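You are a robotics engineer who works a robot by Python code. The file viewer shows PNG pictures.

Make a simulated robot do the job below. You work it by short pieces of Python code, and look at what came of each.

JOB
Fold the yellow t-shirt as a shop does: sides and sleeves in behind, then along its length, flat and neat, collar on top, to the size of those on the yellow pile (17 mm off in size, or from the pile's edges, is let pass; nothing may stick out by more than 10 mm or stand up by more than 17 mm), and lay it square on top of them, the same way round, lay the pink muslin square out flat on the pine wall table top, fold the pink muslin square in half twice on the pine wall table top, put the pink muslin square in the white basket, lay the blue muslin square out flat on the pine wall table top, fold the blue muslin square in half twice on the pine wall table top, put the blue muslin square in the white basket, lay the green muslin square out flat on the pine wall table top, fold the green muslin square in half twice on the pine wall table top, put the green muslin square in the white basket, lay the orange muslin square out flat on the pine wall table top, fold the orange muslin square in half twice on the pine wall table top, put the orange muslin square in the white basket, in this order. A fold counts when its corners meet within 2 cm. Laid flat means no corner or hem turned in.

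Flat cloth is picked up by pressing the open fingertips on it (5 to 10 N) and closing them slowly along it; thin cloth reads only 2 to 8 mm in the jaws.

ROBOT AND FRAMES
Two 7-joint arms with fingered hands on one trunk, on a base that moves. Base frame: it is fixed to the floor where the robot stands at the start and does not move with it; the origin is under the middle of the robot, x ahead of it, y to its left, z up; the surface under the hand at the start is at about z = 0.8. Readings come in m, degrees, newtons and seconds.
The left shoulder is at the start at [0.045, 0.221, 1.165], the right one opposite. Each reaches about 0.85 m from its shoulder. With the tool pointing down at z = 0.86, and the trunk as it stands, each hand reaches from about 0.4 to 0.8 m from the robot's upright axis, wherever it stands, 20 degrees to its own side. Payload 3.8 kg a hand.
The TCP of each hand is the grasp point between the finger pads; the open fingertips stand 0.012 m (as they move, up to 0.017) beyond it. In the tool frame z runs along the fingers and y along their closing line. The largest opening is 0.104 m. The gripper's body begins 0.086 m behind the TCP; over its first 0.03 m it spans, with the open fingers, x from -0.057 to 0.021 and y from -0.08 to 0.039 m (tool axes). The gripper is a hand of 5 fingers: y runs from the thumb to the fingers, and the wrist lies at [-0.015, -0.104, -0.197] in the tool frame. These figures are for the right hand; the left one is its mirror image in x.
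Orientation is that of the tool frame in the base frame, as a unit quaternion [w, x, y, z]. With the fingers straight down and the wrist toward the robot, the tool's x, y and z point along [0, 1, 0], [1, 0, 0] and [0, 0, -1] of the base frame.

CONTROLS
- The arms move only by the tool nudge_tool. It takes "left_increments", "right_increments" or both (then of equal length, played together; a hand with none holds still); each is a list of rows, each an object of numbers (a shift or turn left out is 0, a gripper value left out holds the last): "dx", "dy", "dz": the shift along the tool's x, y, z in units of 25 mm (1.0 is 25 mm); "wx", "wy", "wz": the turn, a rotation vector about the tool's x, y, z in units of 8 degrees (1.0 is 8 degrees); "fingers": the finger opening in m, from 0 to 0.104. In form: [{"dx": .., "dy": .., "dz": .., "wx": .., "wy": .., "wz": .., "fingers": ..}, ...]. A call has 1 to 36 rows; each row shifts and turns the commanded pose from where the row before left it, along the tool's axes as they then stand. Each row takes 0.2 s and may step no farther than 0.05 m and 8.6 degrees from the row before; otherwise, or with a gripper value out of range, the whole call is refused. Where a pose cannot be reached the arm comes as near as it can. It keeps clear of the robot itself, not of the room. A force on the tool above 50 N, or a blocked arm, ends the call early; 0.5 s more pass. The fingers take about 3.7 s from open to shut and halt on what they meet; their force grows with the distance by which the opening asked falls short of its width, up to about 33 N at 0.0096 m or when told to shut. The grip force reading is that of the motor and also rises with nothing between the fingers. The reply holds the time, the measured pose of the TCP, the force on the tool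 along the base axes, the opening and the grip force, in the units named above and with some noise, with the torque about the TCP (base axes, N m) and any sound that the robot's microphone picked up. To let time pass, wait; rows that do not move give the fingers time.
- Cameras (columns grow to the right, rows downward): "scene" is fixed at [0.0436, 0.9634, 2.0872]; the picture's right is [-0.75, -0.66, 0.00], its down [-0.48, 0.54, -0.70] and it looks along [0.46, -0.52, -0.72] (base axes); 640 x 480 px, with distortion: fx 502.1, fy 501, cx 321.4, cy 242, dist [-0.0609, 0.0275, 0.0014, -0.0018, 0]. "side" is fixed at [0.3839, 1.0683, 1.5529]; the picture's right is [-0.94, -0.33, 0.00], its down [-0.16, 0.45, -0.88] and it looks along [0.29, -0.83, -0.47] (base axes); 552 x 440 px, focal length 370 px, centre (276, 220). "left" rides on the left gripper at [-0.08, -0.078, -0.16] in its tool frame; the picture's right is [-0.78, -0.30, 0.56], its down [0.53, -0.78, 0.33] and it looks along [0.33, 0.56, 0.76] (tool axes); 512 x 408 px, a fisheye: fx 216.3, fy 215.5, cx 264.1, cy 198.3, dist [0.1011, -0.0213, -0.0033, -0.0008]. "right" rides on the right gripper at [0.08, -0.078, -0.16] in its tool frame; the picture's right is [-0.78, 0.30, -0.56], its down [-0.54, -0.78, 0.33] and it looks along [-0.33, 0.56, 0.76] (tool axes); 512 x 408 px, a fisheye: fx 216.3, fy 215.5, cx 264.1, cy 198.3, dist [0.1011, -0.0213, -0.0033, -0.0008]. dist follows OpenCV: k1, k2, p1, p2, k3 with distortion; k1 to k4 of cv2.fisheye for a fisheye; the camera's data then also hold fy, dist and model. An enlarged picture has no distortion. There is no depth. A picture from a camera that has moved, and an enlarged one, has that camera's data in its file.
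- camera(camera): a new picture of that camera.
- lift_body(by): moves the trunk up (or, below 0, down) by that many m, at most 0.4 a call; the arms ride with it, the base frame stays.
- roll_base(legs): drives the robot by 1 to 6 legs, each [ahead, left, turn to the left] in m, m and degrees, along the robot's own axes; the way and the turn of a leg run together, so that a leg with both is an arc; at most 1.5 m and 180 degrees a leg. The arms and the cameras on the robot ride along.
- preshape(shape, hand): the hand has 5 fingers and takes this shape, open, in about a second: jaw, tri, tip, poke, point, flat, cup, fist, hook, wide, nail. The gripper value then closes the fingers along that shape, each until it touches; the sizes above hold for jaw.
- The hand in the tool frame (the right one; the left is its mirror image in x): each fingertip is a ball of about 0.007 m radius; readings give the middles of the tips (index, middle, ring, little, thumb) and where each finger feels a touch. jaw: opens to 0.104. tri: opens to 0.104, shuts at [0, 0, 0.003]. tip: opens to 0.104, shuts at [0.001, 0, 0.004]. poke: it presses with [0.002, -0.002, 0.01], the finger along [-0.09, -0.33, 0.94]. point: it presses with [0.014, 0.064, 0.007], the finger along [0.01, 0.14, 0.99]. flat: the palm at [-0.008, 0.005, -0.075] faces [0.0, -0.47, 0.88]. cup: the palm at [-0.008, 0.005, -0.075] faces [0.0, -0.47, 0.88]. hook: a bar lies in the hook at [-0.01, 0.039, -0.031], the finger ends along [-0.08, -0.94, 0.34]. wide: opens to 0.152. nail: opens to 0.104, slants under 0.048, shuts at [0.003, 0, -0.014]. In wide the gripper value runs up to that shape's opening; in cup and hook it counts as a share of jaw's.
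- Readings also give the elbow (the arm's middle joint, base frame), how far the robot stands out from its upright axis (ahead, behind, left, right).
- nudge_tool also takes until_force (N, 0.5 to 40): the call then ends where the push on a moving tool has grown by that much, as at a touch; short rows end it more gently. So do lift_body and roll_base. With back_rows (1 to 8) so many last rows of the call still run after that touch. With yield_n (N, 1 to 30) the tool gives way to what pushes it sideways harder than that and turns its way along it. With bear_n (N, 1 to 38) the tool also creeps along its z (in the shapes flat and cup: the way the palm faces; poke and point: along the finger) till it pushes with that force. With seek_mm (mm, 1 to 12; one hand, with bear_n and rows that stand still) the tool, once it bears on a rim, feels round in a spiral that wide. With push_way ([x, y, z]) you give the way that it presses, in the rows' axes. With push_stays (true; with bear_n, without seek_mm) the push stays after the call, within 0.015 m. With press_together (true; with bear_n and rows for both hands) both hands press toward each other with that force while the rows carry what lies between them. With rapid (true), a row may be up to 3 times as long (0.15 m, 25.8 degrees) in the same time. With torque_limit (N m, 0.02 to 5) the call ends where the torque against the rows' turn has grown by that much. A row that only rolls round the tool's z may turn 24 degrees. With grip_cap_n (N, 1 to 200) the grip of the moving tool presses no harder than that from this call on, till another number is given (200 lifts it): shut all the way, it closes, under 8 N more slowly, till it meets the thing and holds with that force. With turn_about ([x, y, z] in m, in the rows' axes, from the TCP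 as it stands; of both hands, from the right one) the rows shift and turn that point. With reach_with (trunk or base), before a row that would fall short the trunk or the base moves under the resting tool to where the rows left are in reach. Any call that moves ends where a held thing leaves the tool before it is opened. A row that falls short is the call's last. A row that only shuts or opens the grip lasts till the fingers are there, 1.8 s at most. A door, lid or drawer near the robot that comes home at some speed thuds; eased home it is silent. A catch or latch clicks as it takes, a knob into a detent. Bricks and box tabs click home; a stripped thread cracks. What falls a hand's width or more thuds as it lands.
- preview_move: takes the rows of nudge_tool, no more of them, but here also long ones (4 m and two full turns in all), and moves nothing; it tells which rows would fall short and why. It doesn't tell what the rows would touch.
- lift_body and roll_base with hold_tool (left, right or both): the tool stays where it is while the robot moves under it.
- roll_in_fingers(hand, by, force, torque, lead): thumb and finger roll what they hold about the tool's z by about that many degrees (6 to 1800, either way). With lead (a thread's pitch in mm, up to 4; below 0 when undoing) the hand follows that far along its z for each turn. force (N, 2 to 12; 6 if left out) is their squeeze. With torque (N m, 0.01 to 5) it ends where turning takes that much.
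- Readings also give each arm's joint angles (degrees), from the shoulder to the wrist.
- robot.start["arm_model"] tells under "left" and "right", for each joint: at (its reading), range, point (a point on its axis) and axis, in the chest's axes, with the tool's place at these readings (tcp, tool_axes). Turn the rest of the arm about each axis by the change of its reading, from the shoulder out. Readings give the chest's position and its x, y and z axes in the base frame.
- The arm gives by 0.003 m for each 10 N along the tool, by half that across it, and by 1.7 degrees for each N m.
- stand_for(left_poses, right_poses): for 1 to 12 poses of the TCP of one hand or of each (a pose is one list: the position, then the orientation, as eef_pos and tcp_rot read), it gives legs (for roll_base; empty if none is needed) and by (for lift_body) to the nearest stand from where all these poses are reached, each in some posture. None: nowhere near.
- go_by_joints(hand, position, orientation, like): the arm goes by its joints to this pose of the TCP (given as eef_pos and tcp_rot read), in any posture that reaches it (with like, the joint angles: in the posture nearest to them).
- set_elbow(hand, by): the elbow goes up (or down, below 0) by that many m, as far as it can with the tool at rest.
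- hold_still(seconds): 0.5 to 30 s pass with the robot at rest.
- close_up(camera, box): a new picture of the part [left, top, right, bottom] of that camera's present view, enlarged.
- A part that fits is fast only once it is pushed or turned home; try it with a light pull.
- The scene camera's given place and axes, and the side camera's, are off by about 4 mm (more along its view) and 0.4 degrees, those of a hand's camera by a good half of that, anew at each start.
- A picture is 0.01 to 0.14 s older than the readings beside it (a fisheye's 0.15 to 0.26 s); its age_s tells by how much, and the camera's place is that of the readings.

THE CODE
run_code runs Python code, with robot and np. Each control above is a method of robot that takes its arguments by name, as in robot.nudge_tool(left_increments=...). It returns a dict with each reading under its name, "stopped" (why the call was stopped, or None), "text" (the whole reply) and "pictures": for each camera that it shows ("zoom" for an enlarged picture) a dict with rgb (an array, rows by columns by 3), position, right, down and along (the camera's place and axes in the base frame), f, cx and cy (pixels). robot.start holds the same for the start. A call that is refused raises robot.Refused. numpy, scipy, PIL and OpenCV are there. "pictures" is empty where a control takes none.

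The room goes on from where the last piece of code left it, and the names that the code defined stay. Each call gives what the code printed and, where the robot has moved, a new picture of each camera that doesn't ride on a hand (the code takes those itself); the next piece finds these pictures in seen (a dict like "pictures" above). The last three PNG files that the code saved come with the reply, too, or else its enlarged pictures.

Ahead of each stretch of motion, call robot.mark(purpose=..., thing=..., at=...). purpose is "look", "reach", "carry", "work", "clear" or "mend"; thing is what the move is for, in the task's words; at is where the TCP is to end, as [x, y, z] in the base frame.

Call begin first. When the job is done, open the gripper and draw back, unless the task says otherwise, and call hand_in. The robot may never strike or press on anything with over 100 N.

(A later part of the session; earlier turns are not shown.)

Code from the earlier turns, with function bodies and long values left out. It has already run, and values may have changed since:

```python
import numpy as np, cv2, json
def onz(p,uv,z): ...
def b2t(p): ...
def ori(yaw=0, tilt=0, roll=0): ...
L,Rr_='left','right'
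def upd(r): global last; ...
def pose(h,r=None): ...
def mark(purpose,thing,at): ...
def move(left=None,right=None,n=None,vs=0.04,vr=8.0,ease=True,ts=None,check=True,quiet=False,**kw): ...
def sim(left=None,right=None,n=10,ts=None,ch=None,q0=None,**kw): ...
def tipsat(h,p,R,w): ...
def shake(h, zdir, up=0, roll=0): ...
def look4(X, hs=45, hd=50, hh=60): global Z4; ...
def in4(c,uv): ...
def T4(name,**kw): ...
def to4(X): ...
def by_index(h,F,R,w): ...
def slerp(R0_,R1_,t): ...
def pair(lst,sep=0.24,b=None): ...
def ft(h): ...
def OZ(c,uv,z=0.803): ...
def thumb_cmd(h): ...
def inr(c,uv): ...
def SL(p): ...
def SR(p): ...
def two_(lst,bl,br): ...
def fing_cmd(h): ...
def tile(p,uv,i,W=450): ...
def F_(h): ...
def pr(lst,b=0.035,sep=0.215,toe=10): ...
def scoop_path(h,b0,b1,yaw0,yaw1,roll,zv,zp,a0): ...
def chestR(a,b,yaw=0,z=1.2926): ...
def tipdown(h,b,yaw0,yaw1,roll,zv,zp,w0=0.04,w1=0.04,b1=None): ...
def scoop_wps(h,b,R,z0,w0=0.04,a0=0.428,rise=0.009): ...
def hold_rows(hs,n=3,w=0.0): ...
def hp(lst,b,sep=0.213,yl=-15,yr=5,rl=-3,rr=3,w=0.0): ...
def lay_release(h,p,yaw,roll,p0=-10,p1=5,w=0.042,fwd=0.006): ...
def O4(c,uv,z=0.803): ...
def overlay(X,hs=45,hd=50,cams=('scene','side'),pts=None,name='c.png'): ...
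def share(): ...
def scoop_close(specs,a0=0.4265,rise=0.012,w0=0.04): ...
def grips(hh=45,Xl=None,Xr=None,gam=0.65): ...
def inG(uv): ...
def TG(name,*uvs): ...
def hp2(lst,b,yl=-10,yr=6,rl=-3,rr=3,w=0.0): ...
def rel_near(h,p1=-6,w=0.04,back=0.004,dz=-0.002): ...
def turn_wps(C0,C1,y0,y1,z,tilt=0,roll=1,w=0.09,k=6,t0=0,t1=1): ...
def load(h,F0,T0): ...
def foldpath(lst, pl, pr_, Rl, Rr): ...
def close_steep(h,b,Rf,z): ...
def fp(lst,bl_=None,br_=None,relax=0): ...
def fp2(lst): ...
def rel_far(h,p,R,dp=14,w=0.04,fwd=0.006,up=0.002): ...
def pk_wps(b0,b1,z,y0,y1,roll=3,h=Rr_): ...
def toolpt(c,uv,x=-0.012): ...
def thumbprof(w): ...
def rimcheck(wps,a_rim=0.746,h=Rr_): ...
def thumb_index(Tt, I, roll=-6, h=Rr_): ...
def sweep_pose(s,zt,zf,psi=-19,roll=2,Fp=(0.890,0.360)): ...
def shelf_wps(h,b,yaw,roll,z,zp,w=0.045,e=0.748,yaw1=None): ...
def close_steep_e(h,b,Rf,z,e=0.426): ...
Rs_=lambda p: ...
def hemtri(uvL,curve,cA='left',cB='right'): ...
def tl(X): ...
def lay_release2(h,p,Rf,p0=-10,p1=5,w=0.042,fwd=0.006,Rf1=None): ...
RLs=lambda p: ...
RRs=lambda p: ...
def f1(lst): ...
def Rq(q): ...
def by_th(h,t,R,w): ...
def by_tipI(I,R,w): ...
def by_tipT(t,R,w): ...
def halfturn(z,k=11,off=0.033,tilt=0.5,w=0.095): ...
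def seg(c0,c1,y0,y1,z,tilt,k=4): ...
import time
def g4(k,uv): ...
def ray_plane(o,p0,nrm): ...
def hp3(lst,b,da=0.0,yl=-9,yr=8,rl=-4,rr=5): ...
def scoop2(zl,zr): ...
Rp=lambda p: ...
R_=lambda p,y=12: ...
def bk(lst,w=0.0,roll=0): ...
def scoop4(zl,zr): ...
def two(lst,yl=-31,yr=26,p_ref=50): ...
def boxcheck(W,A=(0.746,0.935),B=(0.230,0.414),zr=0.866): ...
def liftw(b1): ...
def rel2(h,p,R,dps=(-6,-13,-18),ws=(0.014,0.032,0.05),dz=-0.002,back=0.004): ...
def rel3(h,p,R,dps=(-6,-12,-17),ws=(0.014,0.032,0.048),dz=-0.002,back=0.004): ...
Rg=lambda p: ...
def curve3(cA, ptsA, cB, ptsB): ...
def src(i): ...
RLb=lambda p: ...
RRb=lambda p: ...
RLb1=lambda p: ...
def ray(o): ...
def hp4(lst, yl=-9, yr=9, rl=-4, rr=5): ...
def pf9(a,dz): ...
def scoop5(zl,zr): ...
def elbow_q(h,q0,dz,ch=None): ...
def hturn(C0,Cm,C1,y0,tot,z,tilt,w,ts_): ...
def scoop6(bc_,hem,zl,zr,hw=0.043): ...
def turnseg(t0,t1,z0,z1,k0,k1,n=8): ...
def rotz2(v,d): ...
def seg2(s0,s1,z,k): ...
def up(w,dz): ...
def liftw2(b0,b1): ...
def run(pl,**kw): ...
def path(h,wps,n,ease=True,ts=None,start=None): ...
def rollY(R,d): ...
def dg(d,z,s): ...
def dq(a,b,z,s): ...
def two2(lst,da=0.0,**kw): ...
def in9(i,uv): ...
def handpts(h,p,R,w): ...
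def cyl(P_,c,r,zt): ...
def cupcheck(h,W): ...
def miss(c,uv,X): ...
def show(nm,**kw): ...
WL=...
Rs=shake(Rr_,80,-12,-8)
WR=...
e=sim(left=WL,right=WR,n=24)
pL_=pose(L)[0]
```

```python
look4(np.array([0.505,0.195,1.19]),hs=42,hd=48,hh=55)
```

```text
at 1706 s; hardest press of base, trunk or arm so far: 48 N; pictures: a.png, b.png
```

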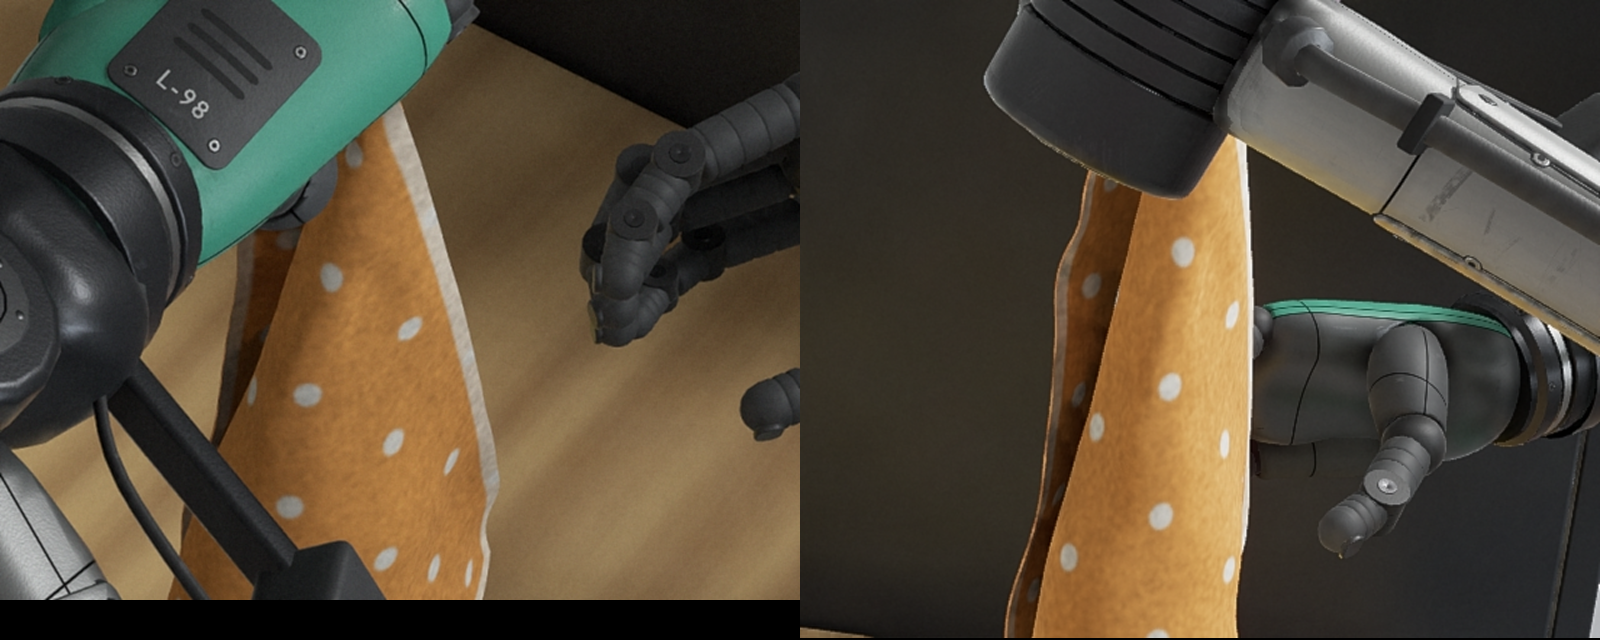

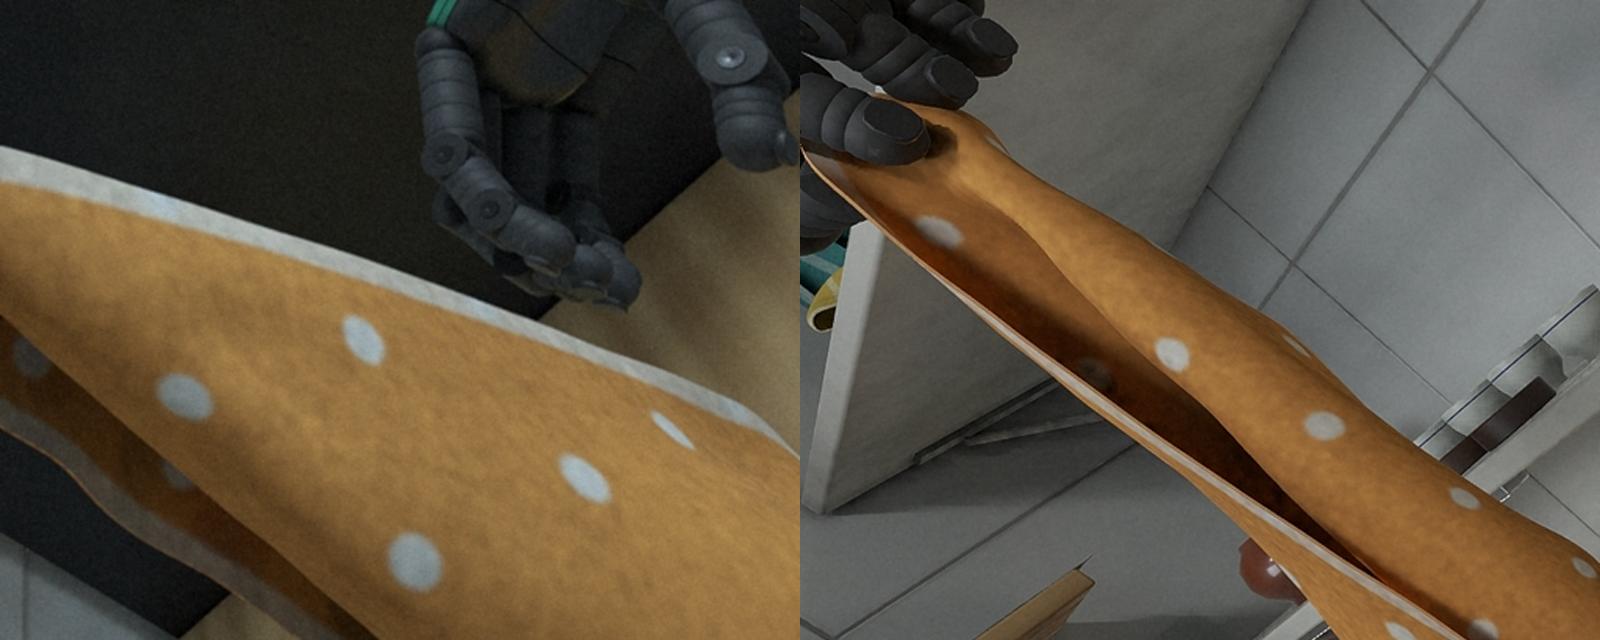

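```python
print('hem'); HU=curve3('right',[(880,238),(960,300),(1050,367),(1140,430),(1230,488),(1320,552),(1400,606)],'scene',[(400,100),(425,175),(450,265),(475,360),(497,460),(497,495)])
HU2=curve3('right',[(960,300),(1050,367),(1140,430),(1230,488),(1320,552)],'left',[(0,146),(150,190),(300,237),(450,288),(600,348),(740,400)])
T4('d1',scene=(409,328),side=(1232,314),left=(363,340)); T4('d2',scene=(331,277),side=(1183,252),left=(185,397)); T4('d3',scene=(394,442),side=(1224,443),left=(585,478)); T4('d4',scene=(451,461),left=(672,430)); T4('d5',scene=(307,394),side=(1170,387),left=(415,560))
T4('d0',scene=(353,155),right=(940,232)); T4('d1 inner',scene=(409,328),right=(1095,373))
def onb(c,uv,b):
    p,px=in4(c,uv); o=b2t(p['position']); X=onz(p,px,o[2]+(0.05 if uv[0]<1350 else -0.01)); d=X-o; return o+d*(b-o[1])/d[1]
for uv in ((1050,258),(1130,335),(1210,412),(1290,500)):
    print(uv,[onb('right',uv,b).round(3).tolist() for b in (0.195,0.21,0.225)])
```

```text
hem
(880, 238) [0.493  0.2203 1.267 ] 0.5
(960, 300) [0.4905 0.2148 1.2481] 0.5
(1050, 367) [0.4882 0.2083 1.227 ] 0.6
(1140, 430) [0.4864 0.2014 1.2058] 0.6
(1230, 488) [0.4853 0.1939 1.1848] 0.8
(1320, 552) [0.4834 0.1872 1.1621] 0.4
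(1400, 606) [0.4821 0.181  1.1417] 0.6
(960, 300) [0.4908 0.2154 1.2483] 0.5
(1050, 367) [0.4882 0.2084 1.2269] 1.0
(1140, 430) [0.4862 0.2012 1.2057] 0.2
(1230, 488) [0.485  0.1935 1.1846] 0.8
(1320, 552) [0.4834 0.1874 1.162 ] 0.8
d1 [0.4956 0.209  1.1997] [array([ 3. , -1.1]), array([ 1.1, -0.7]), array([0.6, 6.4])]
d2 [0.5101 0.2265 1.224 ] [array([ 3.5, -1.1]), array([ 0.8, -0.4]), array([-0.1,  6.7])]
d3 [0.4939 0.2121 1.1606] [array([ 3. , -2.4]), array([ 0.9, -0.5]), array([2.6, 7.2])]
d4 [0.4828 0.2014 1.1497] [array([0.6, 0.6]), array([-0.8,  0.4])]
d5 [0.5099 0.2317 1.1854] [array([ 4.2, -1.8]), array([ 0.3, -0.7]), array([1.9, 8.5])]
d0 [0.5074 0.2291 1.2681] [array([0.9, 5.5]), array([-0.2, -4.5])]
d1 inner [0.4935 0.2207 1.2196] [array([ -5.2, -19.4]), array([-1.4, 17.1])]
(1050, 258) [[0.498, 0.195, 1.238], [0.505, 0.21, 1.242], [0.511, 0.225, 1.245]]
(1130, 335) [[0.498, 0.195, 1.221], [0.505, 0.21, 1.224], [0.512, 0.225, 1.227]]
(1210, 412) [[0.498, 0.195, 1.201], [0.505, 0.21, 1.203], [0.512, 0.225, 1.205]]
(1290, 500) [[0.496, 0.195, 1.176], [0.503, 0.21, 1.177], [0.51, 0.225, 1.178]]
at 1706 s; hardest press of base, trunk or arm so far: 48 N; pictures: none, as the robot has not moved
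```

```python
w_=0.034
R1=shake(Rr_,62,-22,-14); u=np.array([np.cos(np.radians(66)),np.sin(np.radians(66)),0])
I1=np.array([0.5005,0.2095,1.208])
Wpre=[by_index(Rr_,I1-u*0.085+np.array([0,0,-0.04]),shake(Rr_,68,-18,-12),0.038),by_index(Rr_,I1-u*0.032,R1,w_)]
Win=[by_index(Rr_,I1,R1,w_)]
Wsl=[by_index(Rr_,(0.494,0.2035,1.165),shake(Rr_,72,-20,-12),0.032),by_index(Rr_,(0.487,0.195,1.125),shake(Rr_,80,-17,-10),0.03),by_index(Rr_,(0.484,0.19,1.095),shake(Rr_,85,-15,-8),0.028)]
e=sim(right=Wpre,n=12); print({k:v for k,v in e[2].items() if v[0]<0.06})
e2=sim(right=Win+Wsl,n=16,q0=e[3]); print({k:v for k,v in e2[2].items() if v[0]<0.06})
print(tipsat(Rr_,*Win[0]).tolist()); print(tipsat(L,*pose(L),0.003).tolist())
if min(e[1][0],e2[1][0])>0.01:
    mark('reach','orange muslin square',Wsl[-1][0])
    move(right=Wpre,n=13)
    time.sleep(0.3)
    look4(np.array([0.495,0.20,1.195]),hs=36,hd=42,hh=55)
```

```text
err {'right': 0} arm-arm (0.145, 'knuck', 'palm', 11) {}
   right [ 41.  25. -47. 120.   3. -57. 108.] sw44 E [ 0.15 -0.2   1.08]
{}
err {'right': 0.0002} arm-arm (0.122, 'knuck', 'palm', 3) {}
   right [ 42.  38. -59. 104.  27. -14. 100.] sw60 E [ 0.13 -0.25  1.1 ]
{}
[[0.5, 0.21, 1.208], [0.501, 0.202, 1.193], [0.501, 0.191, 1.179], [0.494, 0.173, 1.171], [0.456, 0.224, 1.192]]
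[[0.514, 0.201, 1.279], [0.53, 0.201, 1.285], [0.544, 0.203, 1.294], [0.555, 0.214, 1.309], [0.523, 0.216, 1.271]]
t 1709.3 base [-0.06   0.127] 0.35 chest z 1.278
  left [0.5201 0.2105 1.2782] ytr [-89.9  42.1  20.2] w 0.0028 g 13.9 F [-0.1 -0.6  0.7] E [0.2  0.5  1.25] sw63 [ 83  37 -58  63 142 -71 -85]
  right [0.4644 0.1833 1.1986] ytr [ 5.4 30.5 64. ] w 0.0353 g 0.0 F [ 0.5 -0.8 -0.1] E [ 0.16 -0.21  1.09] sw47 [ 44  27 -49 120   4 -57 111]
at 1709 s; hardest press of base, trunk or arm so far: 48 N; pictures: scene, side, a.png, b.png
```

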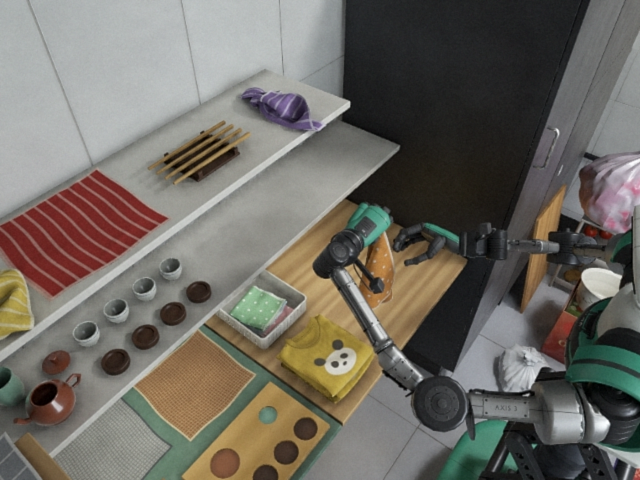

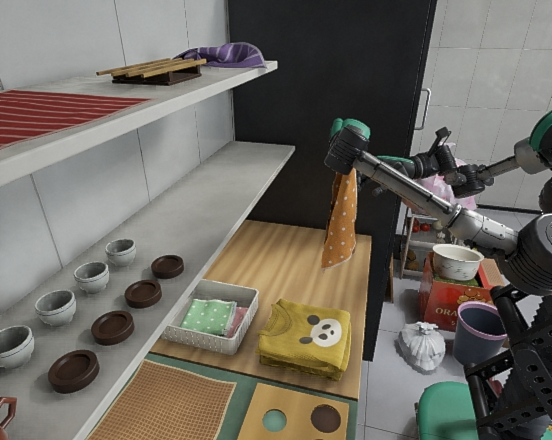

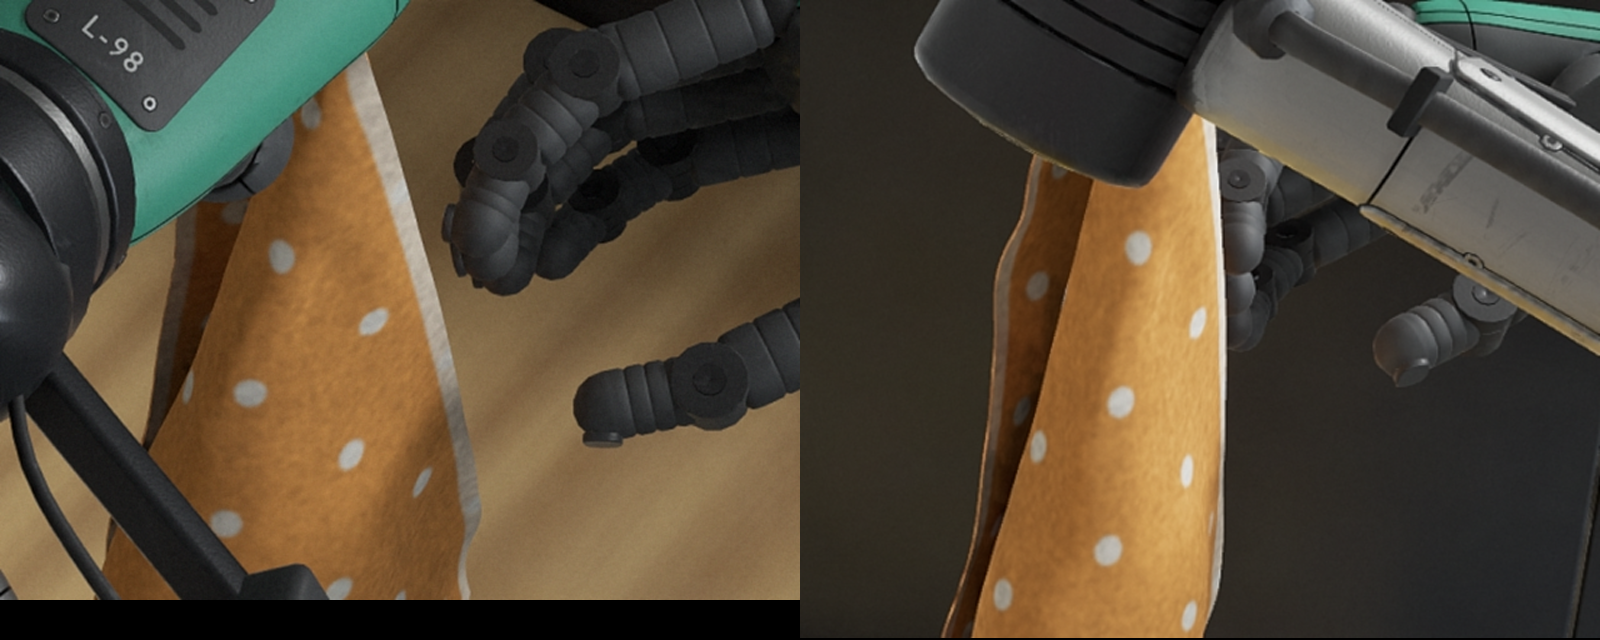

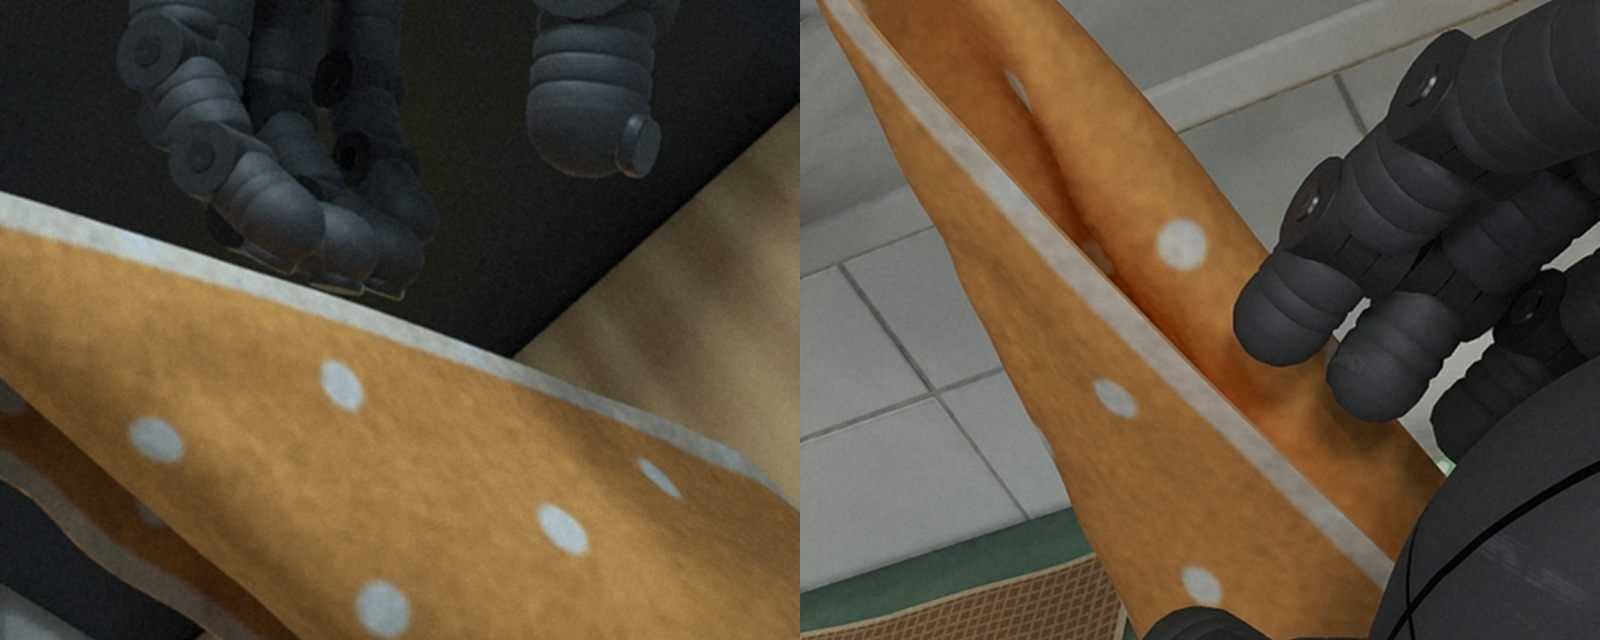

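```python
Xi=T4('index',scene=(484,252),side=(1243,253),left=(293,233),right=(1283,318)); T4('index',scene=(484,252),side=(1243,253)); print(tipsat(Rr_,*pose(Rr_),0.0353)[0])
HU=curve3('right',[(940,115),(1060,232),(1180,352),(1300,478),(1390,568)],'scene',[(368,55),(400,165),(430,280),(460,400),(482,510)])
HU=curve3('right',[(940,115),(1060,232),(1180,352),(1300,478),(1390,568)],'left',[(0,191),(200,252),(400,317),(600,390),(750,455)])
T4('d1',scene=(373,321),side=(1197,322)); T4('d1',right=(1115,398),left=(342,385)); T4('d2',scene=(281,256),side=(1138,247)); T4('d4',scene=(422,483),right=(1201,583),left=(660,478))
```

```text
index [0.4874 0.1823 1.2067] [array([ -1.7, -10.6]), array([0.8, 0.9]), array([4. , 0.9]), array([-2.9,  7.3])]
index [0.4864 0.1848 1.2071] [array([-3. , -4.5]), array([3.5, 2.7])]
[0.488 0.18  1.208]
(940, 115) [0.4951 0.2124 1.2514] 1.1
(1060, 232) [0.4932 0.2056 1.2298] 0.9
(1180, 352) [0.4908 0.1986 1.2062] 0.6
(1300, 478) [0.4878 0.1913 1.1803] 0.9
(1390, 568) [0.4859 0.1853 1.1602] 0.4
(940, 115) [0.4939 0.2117 1.252 ] 0.3
(1060, 232) [0.4914 0.2047 1.2307] 0.0
(1180, 352) [0.4887 0.1975 1.2076] 0.2
(1300, 478) [0.4858 0.1903 1.1822] 0.8
(1390, 568) [0.484  0.1844 1.1622] 1.0
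d1 [0.4962 0.2115 1.1993] [array([0.3, 0.3]), array([0.1, 0. ])]
d1 [0.4931 0.2123 1.2015] [array([-0.1, -2.3]), array([2.5, 0.3])]
d2 [0.5113 0.2287 1.2246] [array([0.2, 0.2]), array([0.1, 0.1])]
d4 [0.4794 0.2155 1.1648] [array([-6.8, -8.7]), array([-3.2, 30.6]), array([-23. ,  -5.9])]
at 1709 s; hardest press of base, trunk or arm so far: 48 N; pictures: none, as the robot has not moved
```

```python
I1=np.array([0.503,0.2045,1.208])
move(right=[by_index(Rr_,I1,R1,w_)],n=5)
time.sleep(0.3)
look4(np.array([0.495,0.20,1.185]),hs=40,hd=46,hh=65)
```

```text
t 1710.6 base [-0.06   0.127] 0.35 chest z 1.278
  left [0.5202 0.2106 1.2782] ytr [-89.9  42.1  20.2] w 0.0028 g 14.1 F [-0.1 -0.5  0.7] E [0.2  0.5  1.25] sw63 [ 83  37 -58  63 142 -71 -85]
  right [0.4801 0.2083 1.1986] ytr [ 5.4 30.5 64. ] w 0.036 g 0.1 F [ 0.4 -0.6 -0.1] E [ 0.17 -0.18  1.09] sw45 [ 46  22 -50 115   2 -56 110]
at 1711 s; hardest press of base, trunk or arm so far: 48 N; pictures: scene, side, a.png, b.png
```

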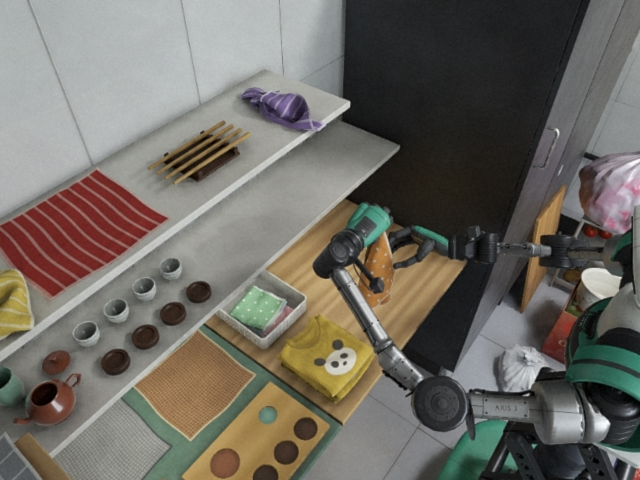

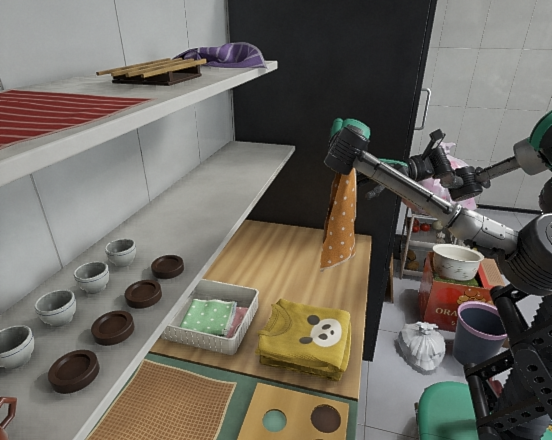

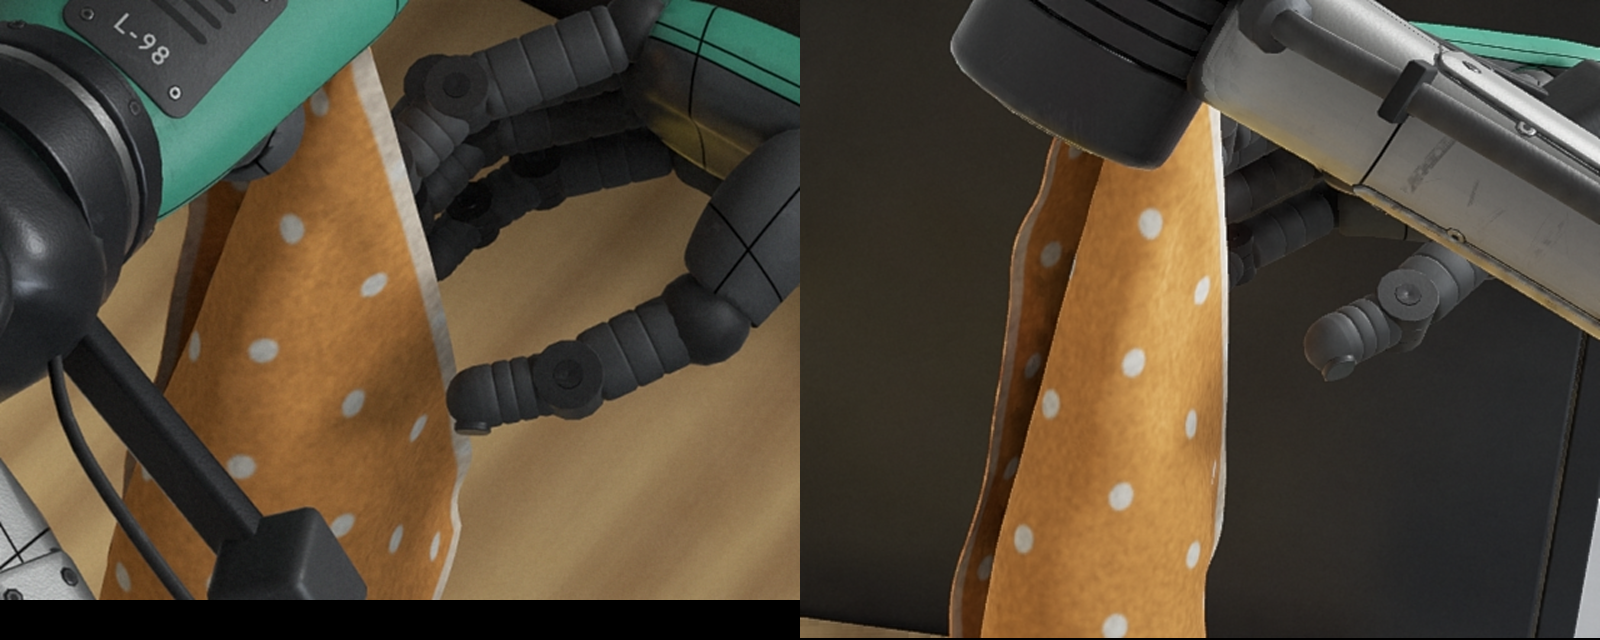

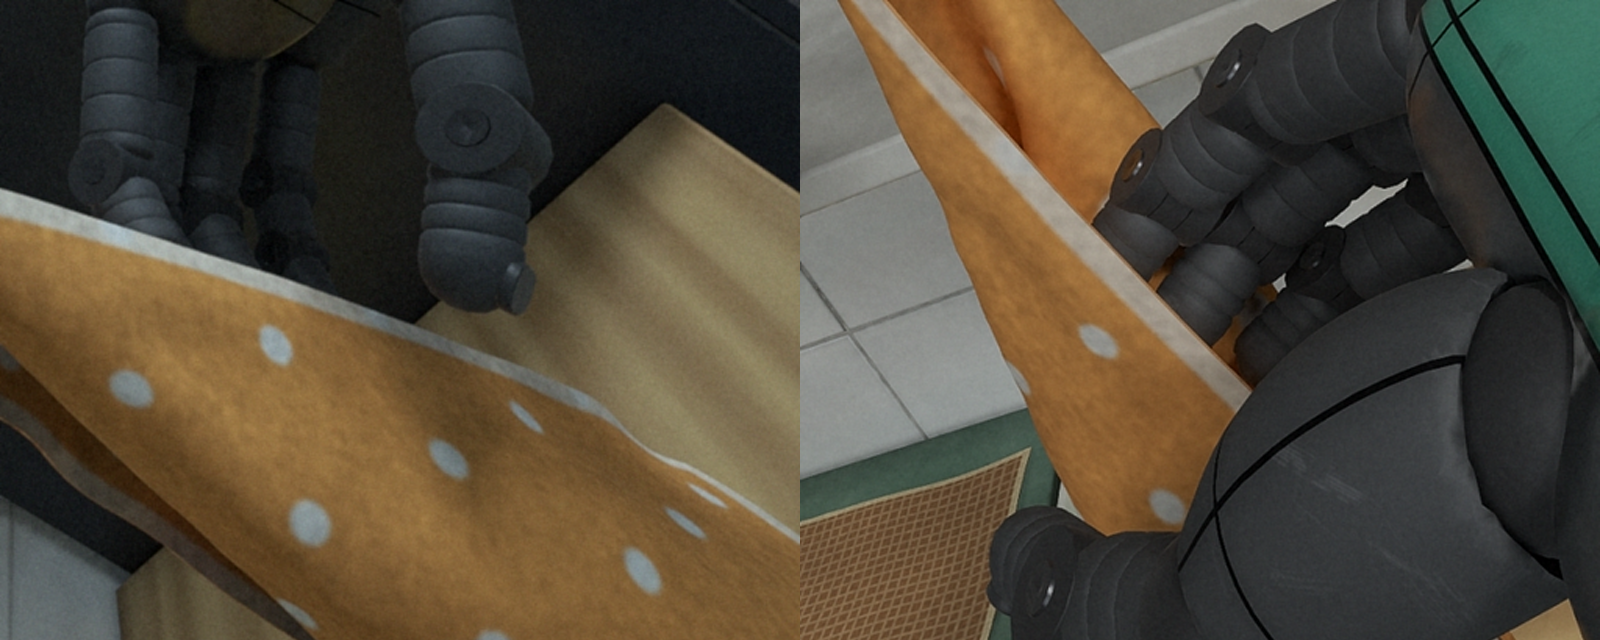

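```python
Wsl=[by_index(Rr_,(0.4955,0.2025,1.165),shake(Rr_,70,-20,-12),0.034),by_index(Rr_,(0.488,0.196,1.125),shake(Rr_,78,-17,-10),0.032)]
move(right=Wsl,n=9)
time.sleep(0.4)
look4(np.array([0.485,0.185,1.10]),hs=40,hd=46,hh=70)
```

```text
t 1713.6 base [-0.06   0.127] 0.35 chest z 1.279
  left [0.5201 0.2105 1.278 ] ytr [-89.9  42.1  20.2] w 0.0028 g 13.8 F [-0.3 -0.5  0.7] E [0.2  0.5  1.25] sw63 [ 83  37 -58  63 142 -71 -86]
  right [0.4652 0.1944 1.1161] ytr [19.2 30.  70.4] w 0.0315 g 0.0 F [ 0.5 -0.6 -0.2] E [ 0.13 -0.24  1.08] sw53 [ 39  34 -53 110  12 -26 110]
at 1714 s; hardest press of base, trunk or arm so far: 48 N; pictures: scene, side, a.png, b.png
```

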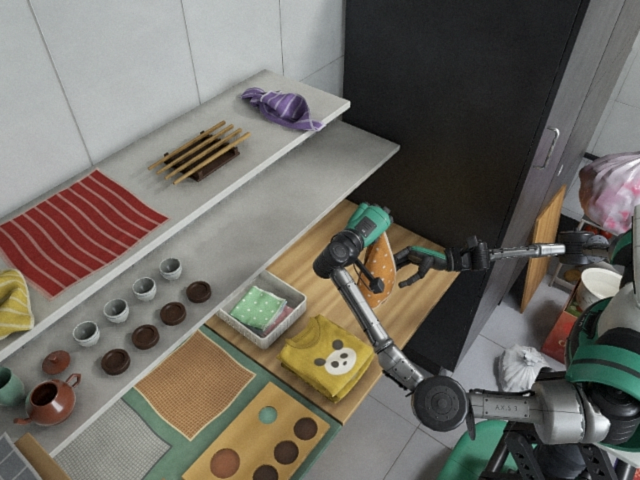

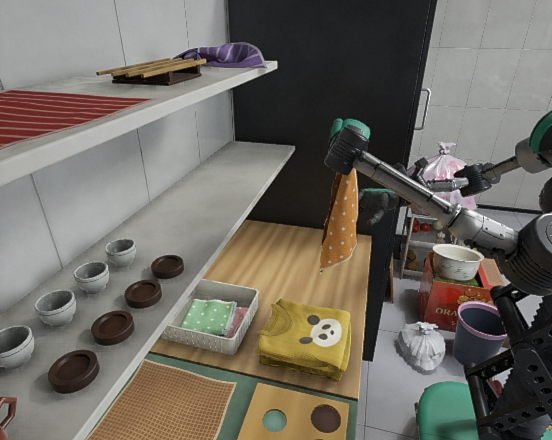

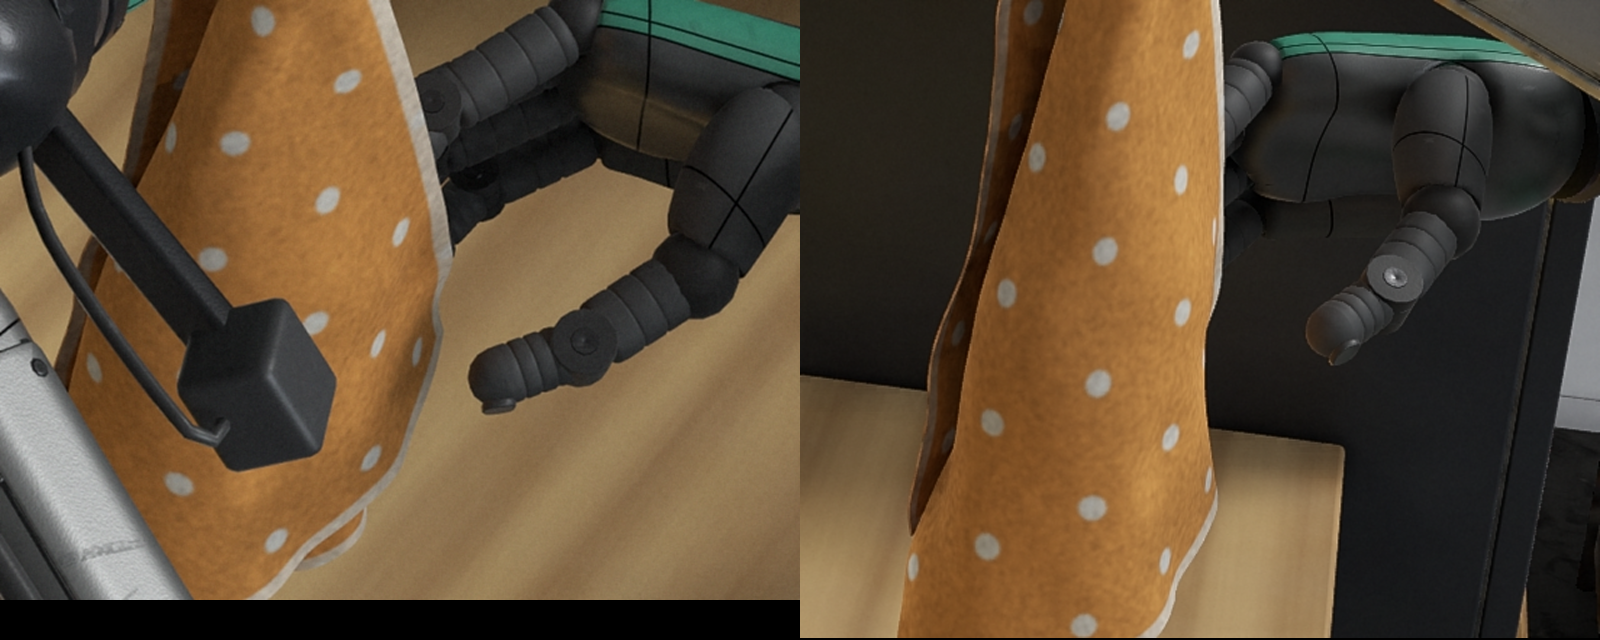

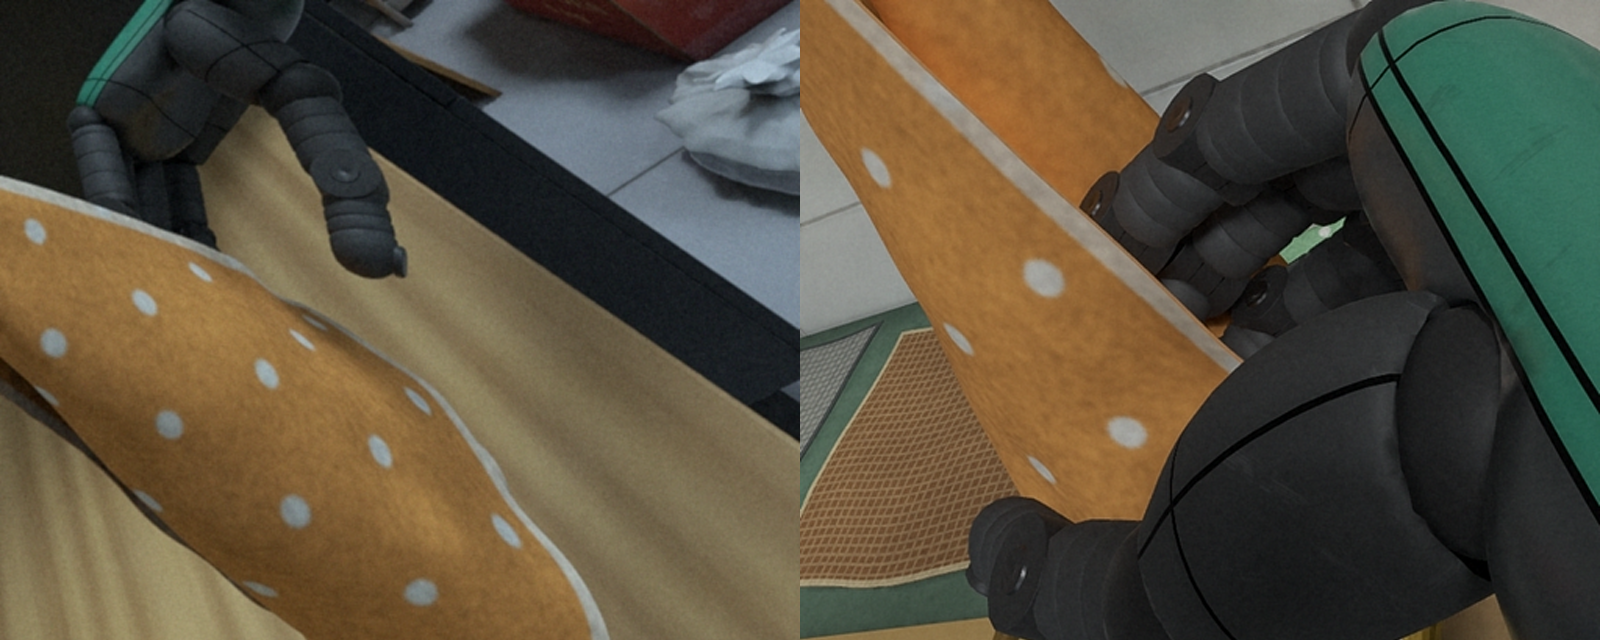

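```python
p,R=pose(Rr_)
for nm,kw in (('A',dict(right=(876,167),scene=(401,232),left=(199,272))),('A2',dict(right=(1043,277),scene=(401,232),left=(199,272))),('B',dict(right=(1043,277),left=(316,322))),('B2',dict(right=(1127,432),left=(316,322))),('B3',dict(right=(1127,432),scene=(417,352))),('C',dict(right=(958,338),scene=(378,343),left=(302,340))),('D',dict(right=(1040,468),scene=(417,352),left=(418,401))),('D2',dict(right=(1040,468),scene=(417,352))),('E',dict(scene=(378,343),side=(1182,311))),('F',dict(scene=(417,352),side=(1209,478))),('G',dict(scene=(401,232),side=(1214,232)))):
    X=T4(nm,**kw)
HU=curve3('right',[(880,28),(1000,138),(1120,245),(1240,358)],'scene',[(390,0),(415,100),(440,200),(452,255),(443,290)])
print(tipsat(Rr_,p,R,0.0315))
```

```text
A [0.4773 0.2121 1.1609] [array([-4.4, 25.8]), array([-5.3, -8.8]), array([-9.8, -3.5])]
A2 [0.4824 0.1938 1.1363] [array([ 0.7, -7.3]), array([3.9, 0.4]), array([3.9, 2.6])]
B [0.479 0.205 1.124] [array([-11.2,  42. ]), array([-33.4,  -4.5])]
B2 [0.4749 0.1961 1.101 ] [array([-0.5,  1.8]), array([-1.3, -0. ])]
B3 [0.4739 0.1964 1.1003] [array([-1.2,  6.1]), array([-2.2, -4.7])]
C [0.4753 0.2189 1.1265] [array([-3.7, 15.9]), array([-3.9, -9.4]), array([-3.9, -0.3])]
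D [0.4694 0.2143 1.1018] [array([-2.7,  1.6]), array([-19.3,  33.3]), array([-31.3, -27.7])]
D2 [0.4663 0.2064 1.1091] [array([  1.9, -10.3]), array([4.6, 8.2])]
E [0.4847 0.205  1.1103] [array([-10.9, -17. ]), array([12.4, 10. ])]
F [0.4853 0.1558 1.0378] [array([13.5, 24.5]), array([-15.4, -14.3])]
G [0.4841 0.1929 1.1343] [array([0.3, 0.3]), array([ 0., -0.])]
(880, 28) [0.4857 0.194  1.185 ] 0.4
(1000, 138) [0.4838 0.1864 1.161 ] 0.3
(1120, 245) [0.4821 0.1781 1.1359] 0.5
(1240, 358) [0.4801 0.1698 1.1082] 0.4
[[0.487 0.196 1.124]
 [0.489 0.191 1.108]
 [0.491 0.182 1.094]
 [0.489 0.163 1.084]
 [0.442 0.2   1.112]]
at 1714 s; hardest press of base, trunk or arm so far: 48 N; pictures: none, as the robot has not moved
```

```python
move(right=[by_index(Rr_,(0.485,0.188,1.090),shake(Rr_,82,-16,-8),0.028)],n=5)
time.sleep(0.4)
look4(np.array([0.475,0.18,1.075]),hs=36,hd=42,hh=70)
```

```text
t 1715.0 base [-0.06   0.127] 0.35 chest z 1.279
  left [0.5202 0.2104 1.2782] ytr [-89.9  42.1  20.2] w 0.0028 g 14.3 F [-0.3 -0.6  0.7] E [0.2  0.5  1.25] sw63 [ 83  37 -58  63 142 -71 -86]
  right [0.4655 0.1842 1.0833] ytr [19.9 26.7 72.2] w 0.0297 g 0.0 F [ 0.4 -0.6 -0.1] E [ 0.13 -0.25  1.09] sw57 [ 40  37 -57 105  18 -17 108]
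at 1715 s; hardest press of base, trunk or arm so far: 48 N; pictures: scene, side, a.png, b.png
```

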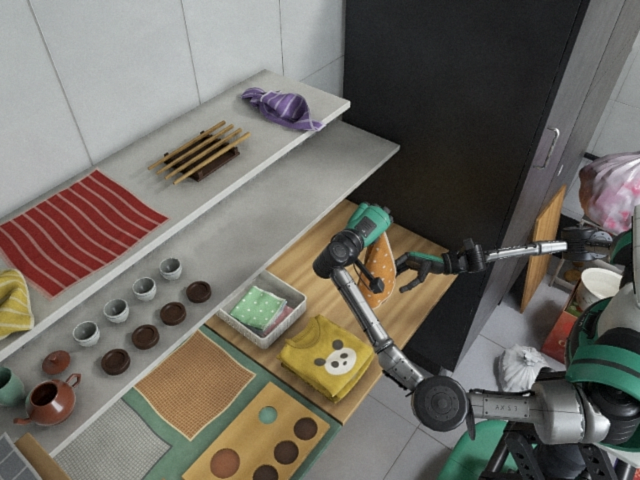

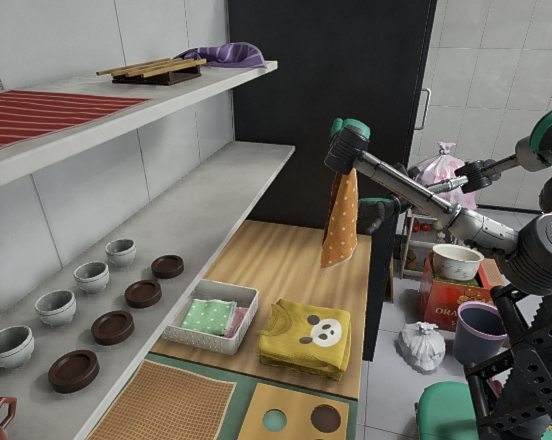

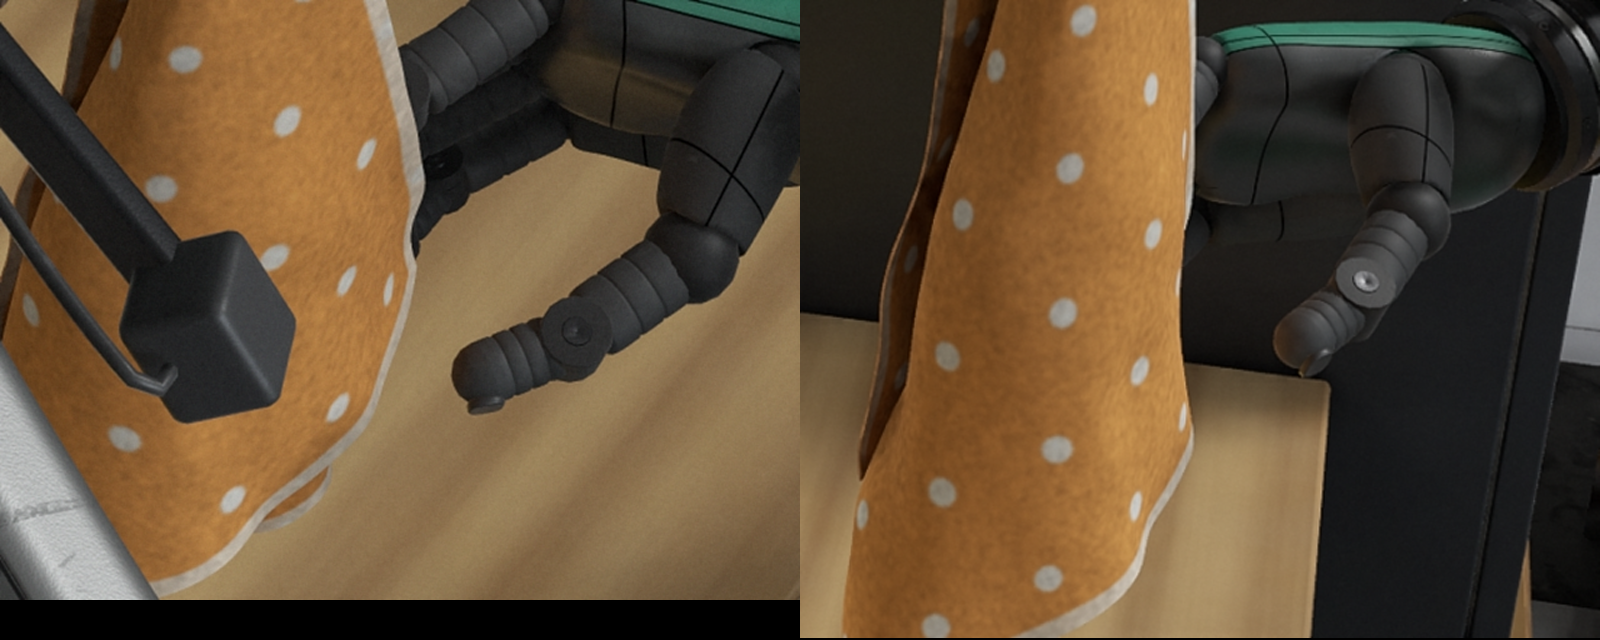

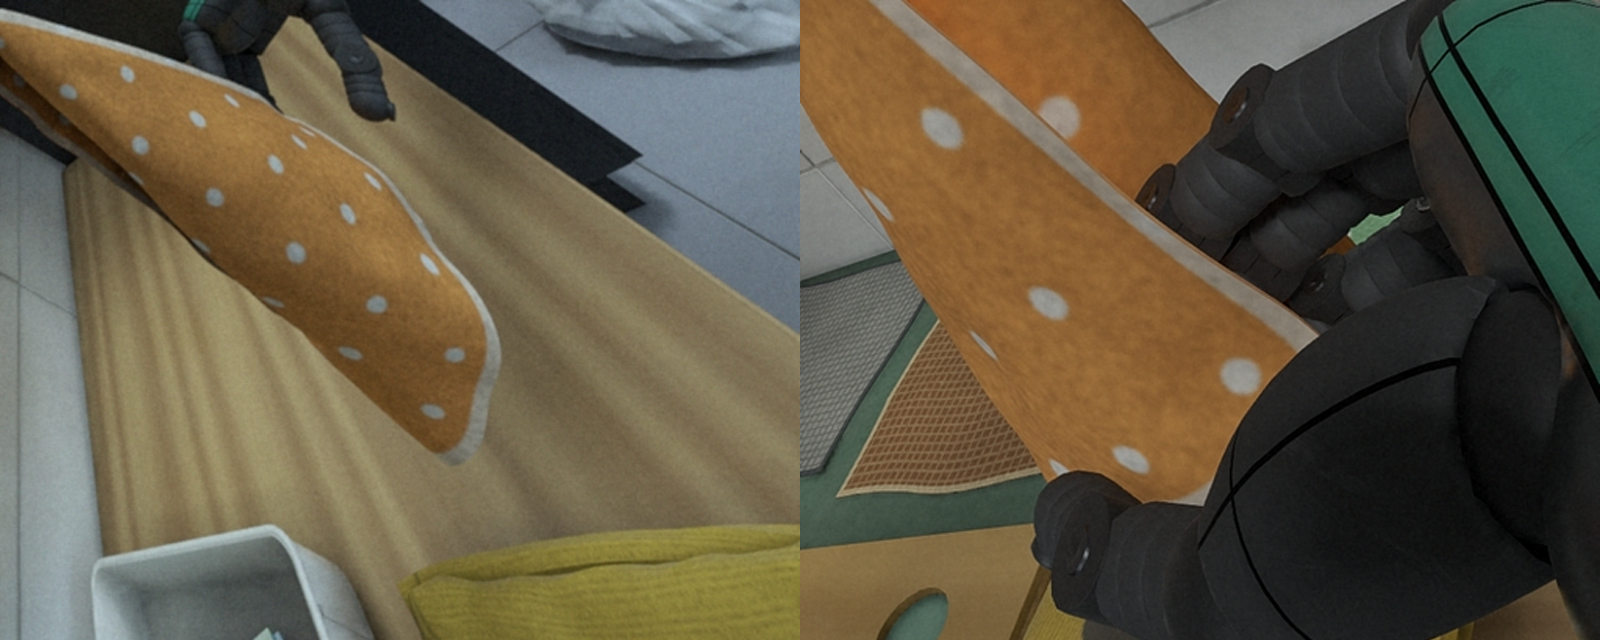

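```python
p,R=pose(Rr_)
def intool(c,uv,yt):
    pp,px=in4(c,uv); o=b2t(pp['position']); X=onz(pp,px,o[2]-0.05); d=X-o; ot=R.T@(o-p); dt=R.T@d; return ot+dt*(yt-ot[1])/dt[1]
for yt in (0.013,0.007):
    print('y',yt)
    for nm,uv in (('last dot',(1241,376)),('hem',(1318,332)),('hem up',(1140,208)),('bottom hem',(1195,503)),('dot2',(1130,459)),('dot3',(1048,303))): print('  ',nm,intool('right',uv,yt).round(4))
X=T4('dot3',right=(1048,303),scene=(388,290),left=(313,134)); print(R.T@(X-p))
```

```text
y 0.013
   last dot [-0.013   0.013   0.0574]
   hem [-0.0094  0.013   0.021 ]
   hem up [ 0.027   0.013  -0.0087]
   bottom hem [-0.0508  0.013   0.1759]
   dot2 [-0.0267  0.013   0.1487]
   dot3 [0.0212 0.013  0.0484]
y 0.007
   last dot [-0.0071  0.007   0.0407]
   hem [-0.0038  0.007   0.0068]
   hem up [ 0.0301  0.007  -0.021 ]
   bottom hem [-0.0423  0.007   0.151 ]
   dot2 [-0.0199  0.007   0.1256]
   dot3 [0.0247 0.007  0.0322]
dot3 [0.4738 0.196  1.0995] [array([-1.5,  7.2]), array([-3.4, -3.4]), array([-1.1, -0.7])]
[0.018  0.0092 0.0079]
at 1715 s; hardest press of base, trunk or arm so far: 48 N; pictures: none, as the robot has not moved
```

```python
def intool(c,uv,yt):
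    pp,px=in4(c,uv); o=np.array(pp['position']); X=onz(pp,px,o[2]-0.05); d=X-o; ot=R.T@(o-p); dt=R.T@d; return ot+dt*(yt-ot[1])/dt[1]
print(R.T@(np.array(Z4['right']['position'])-p))
for yt in (0.013,0.008):
    print('y',yt)
    for nm,uv in (('last dot',(1241,376)),('hem',(1318,332)),('hem up',(1140,208)),('bottom hem',(1195,503)),('dot2',(1130,459)),('dot3',(1048,303))): print('  ',nm,intool('right',uv,yt).round(4))
```

```text
[ 0.0803 -0.0805 -0.1609]
y 0.013
   last dot [-0.0159  0.013  -0.0041]
   hem [-0.0122  0.013  -0.0286]
   hem up [ 0.0244  0.013  -0.0289]
   bottom hem [-0.0491  0.013   0.0532]
   dot2 [-0.0287  0.013   0.0507]
   dot3 [0.0173 0.013  0.011 ]
y 0.008
   last dot [-0.0108  0.008  -0.0125]
   hem [-0.0073  0.008  -0.0357]
   hem up [ 0.0274  0.008  -0.036 ]
   bottom hem [-0.0422  0.008   0.0418]
   dot2 [-0.0229  0.008   0.0394]
   dot3 [0.0206 0.008  0.0018]
at 1715 s; hardest press of base, trunk or arm so far: 48 N; pictures: none, as the robot has not moved
```

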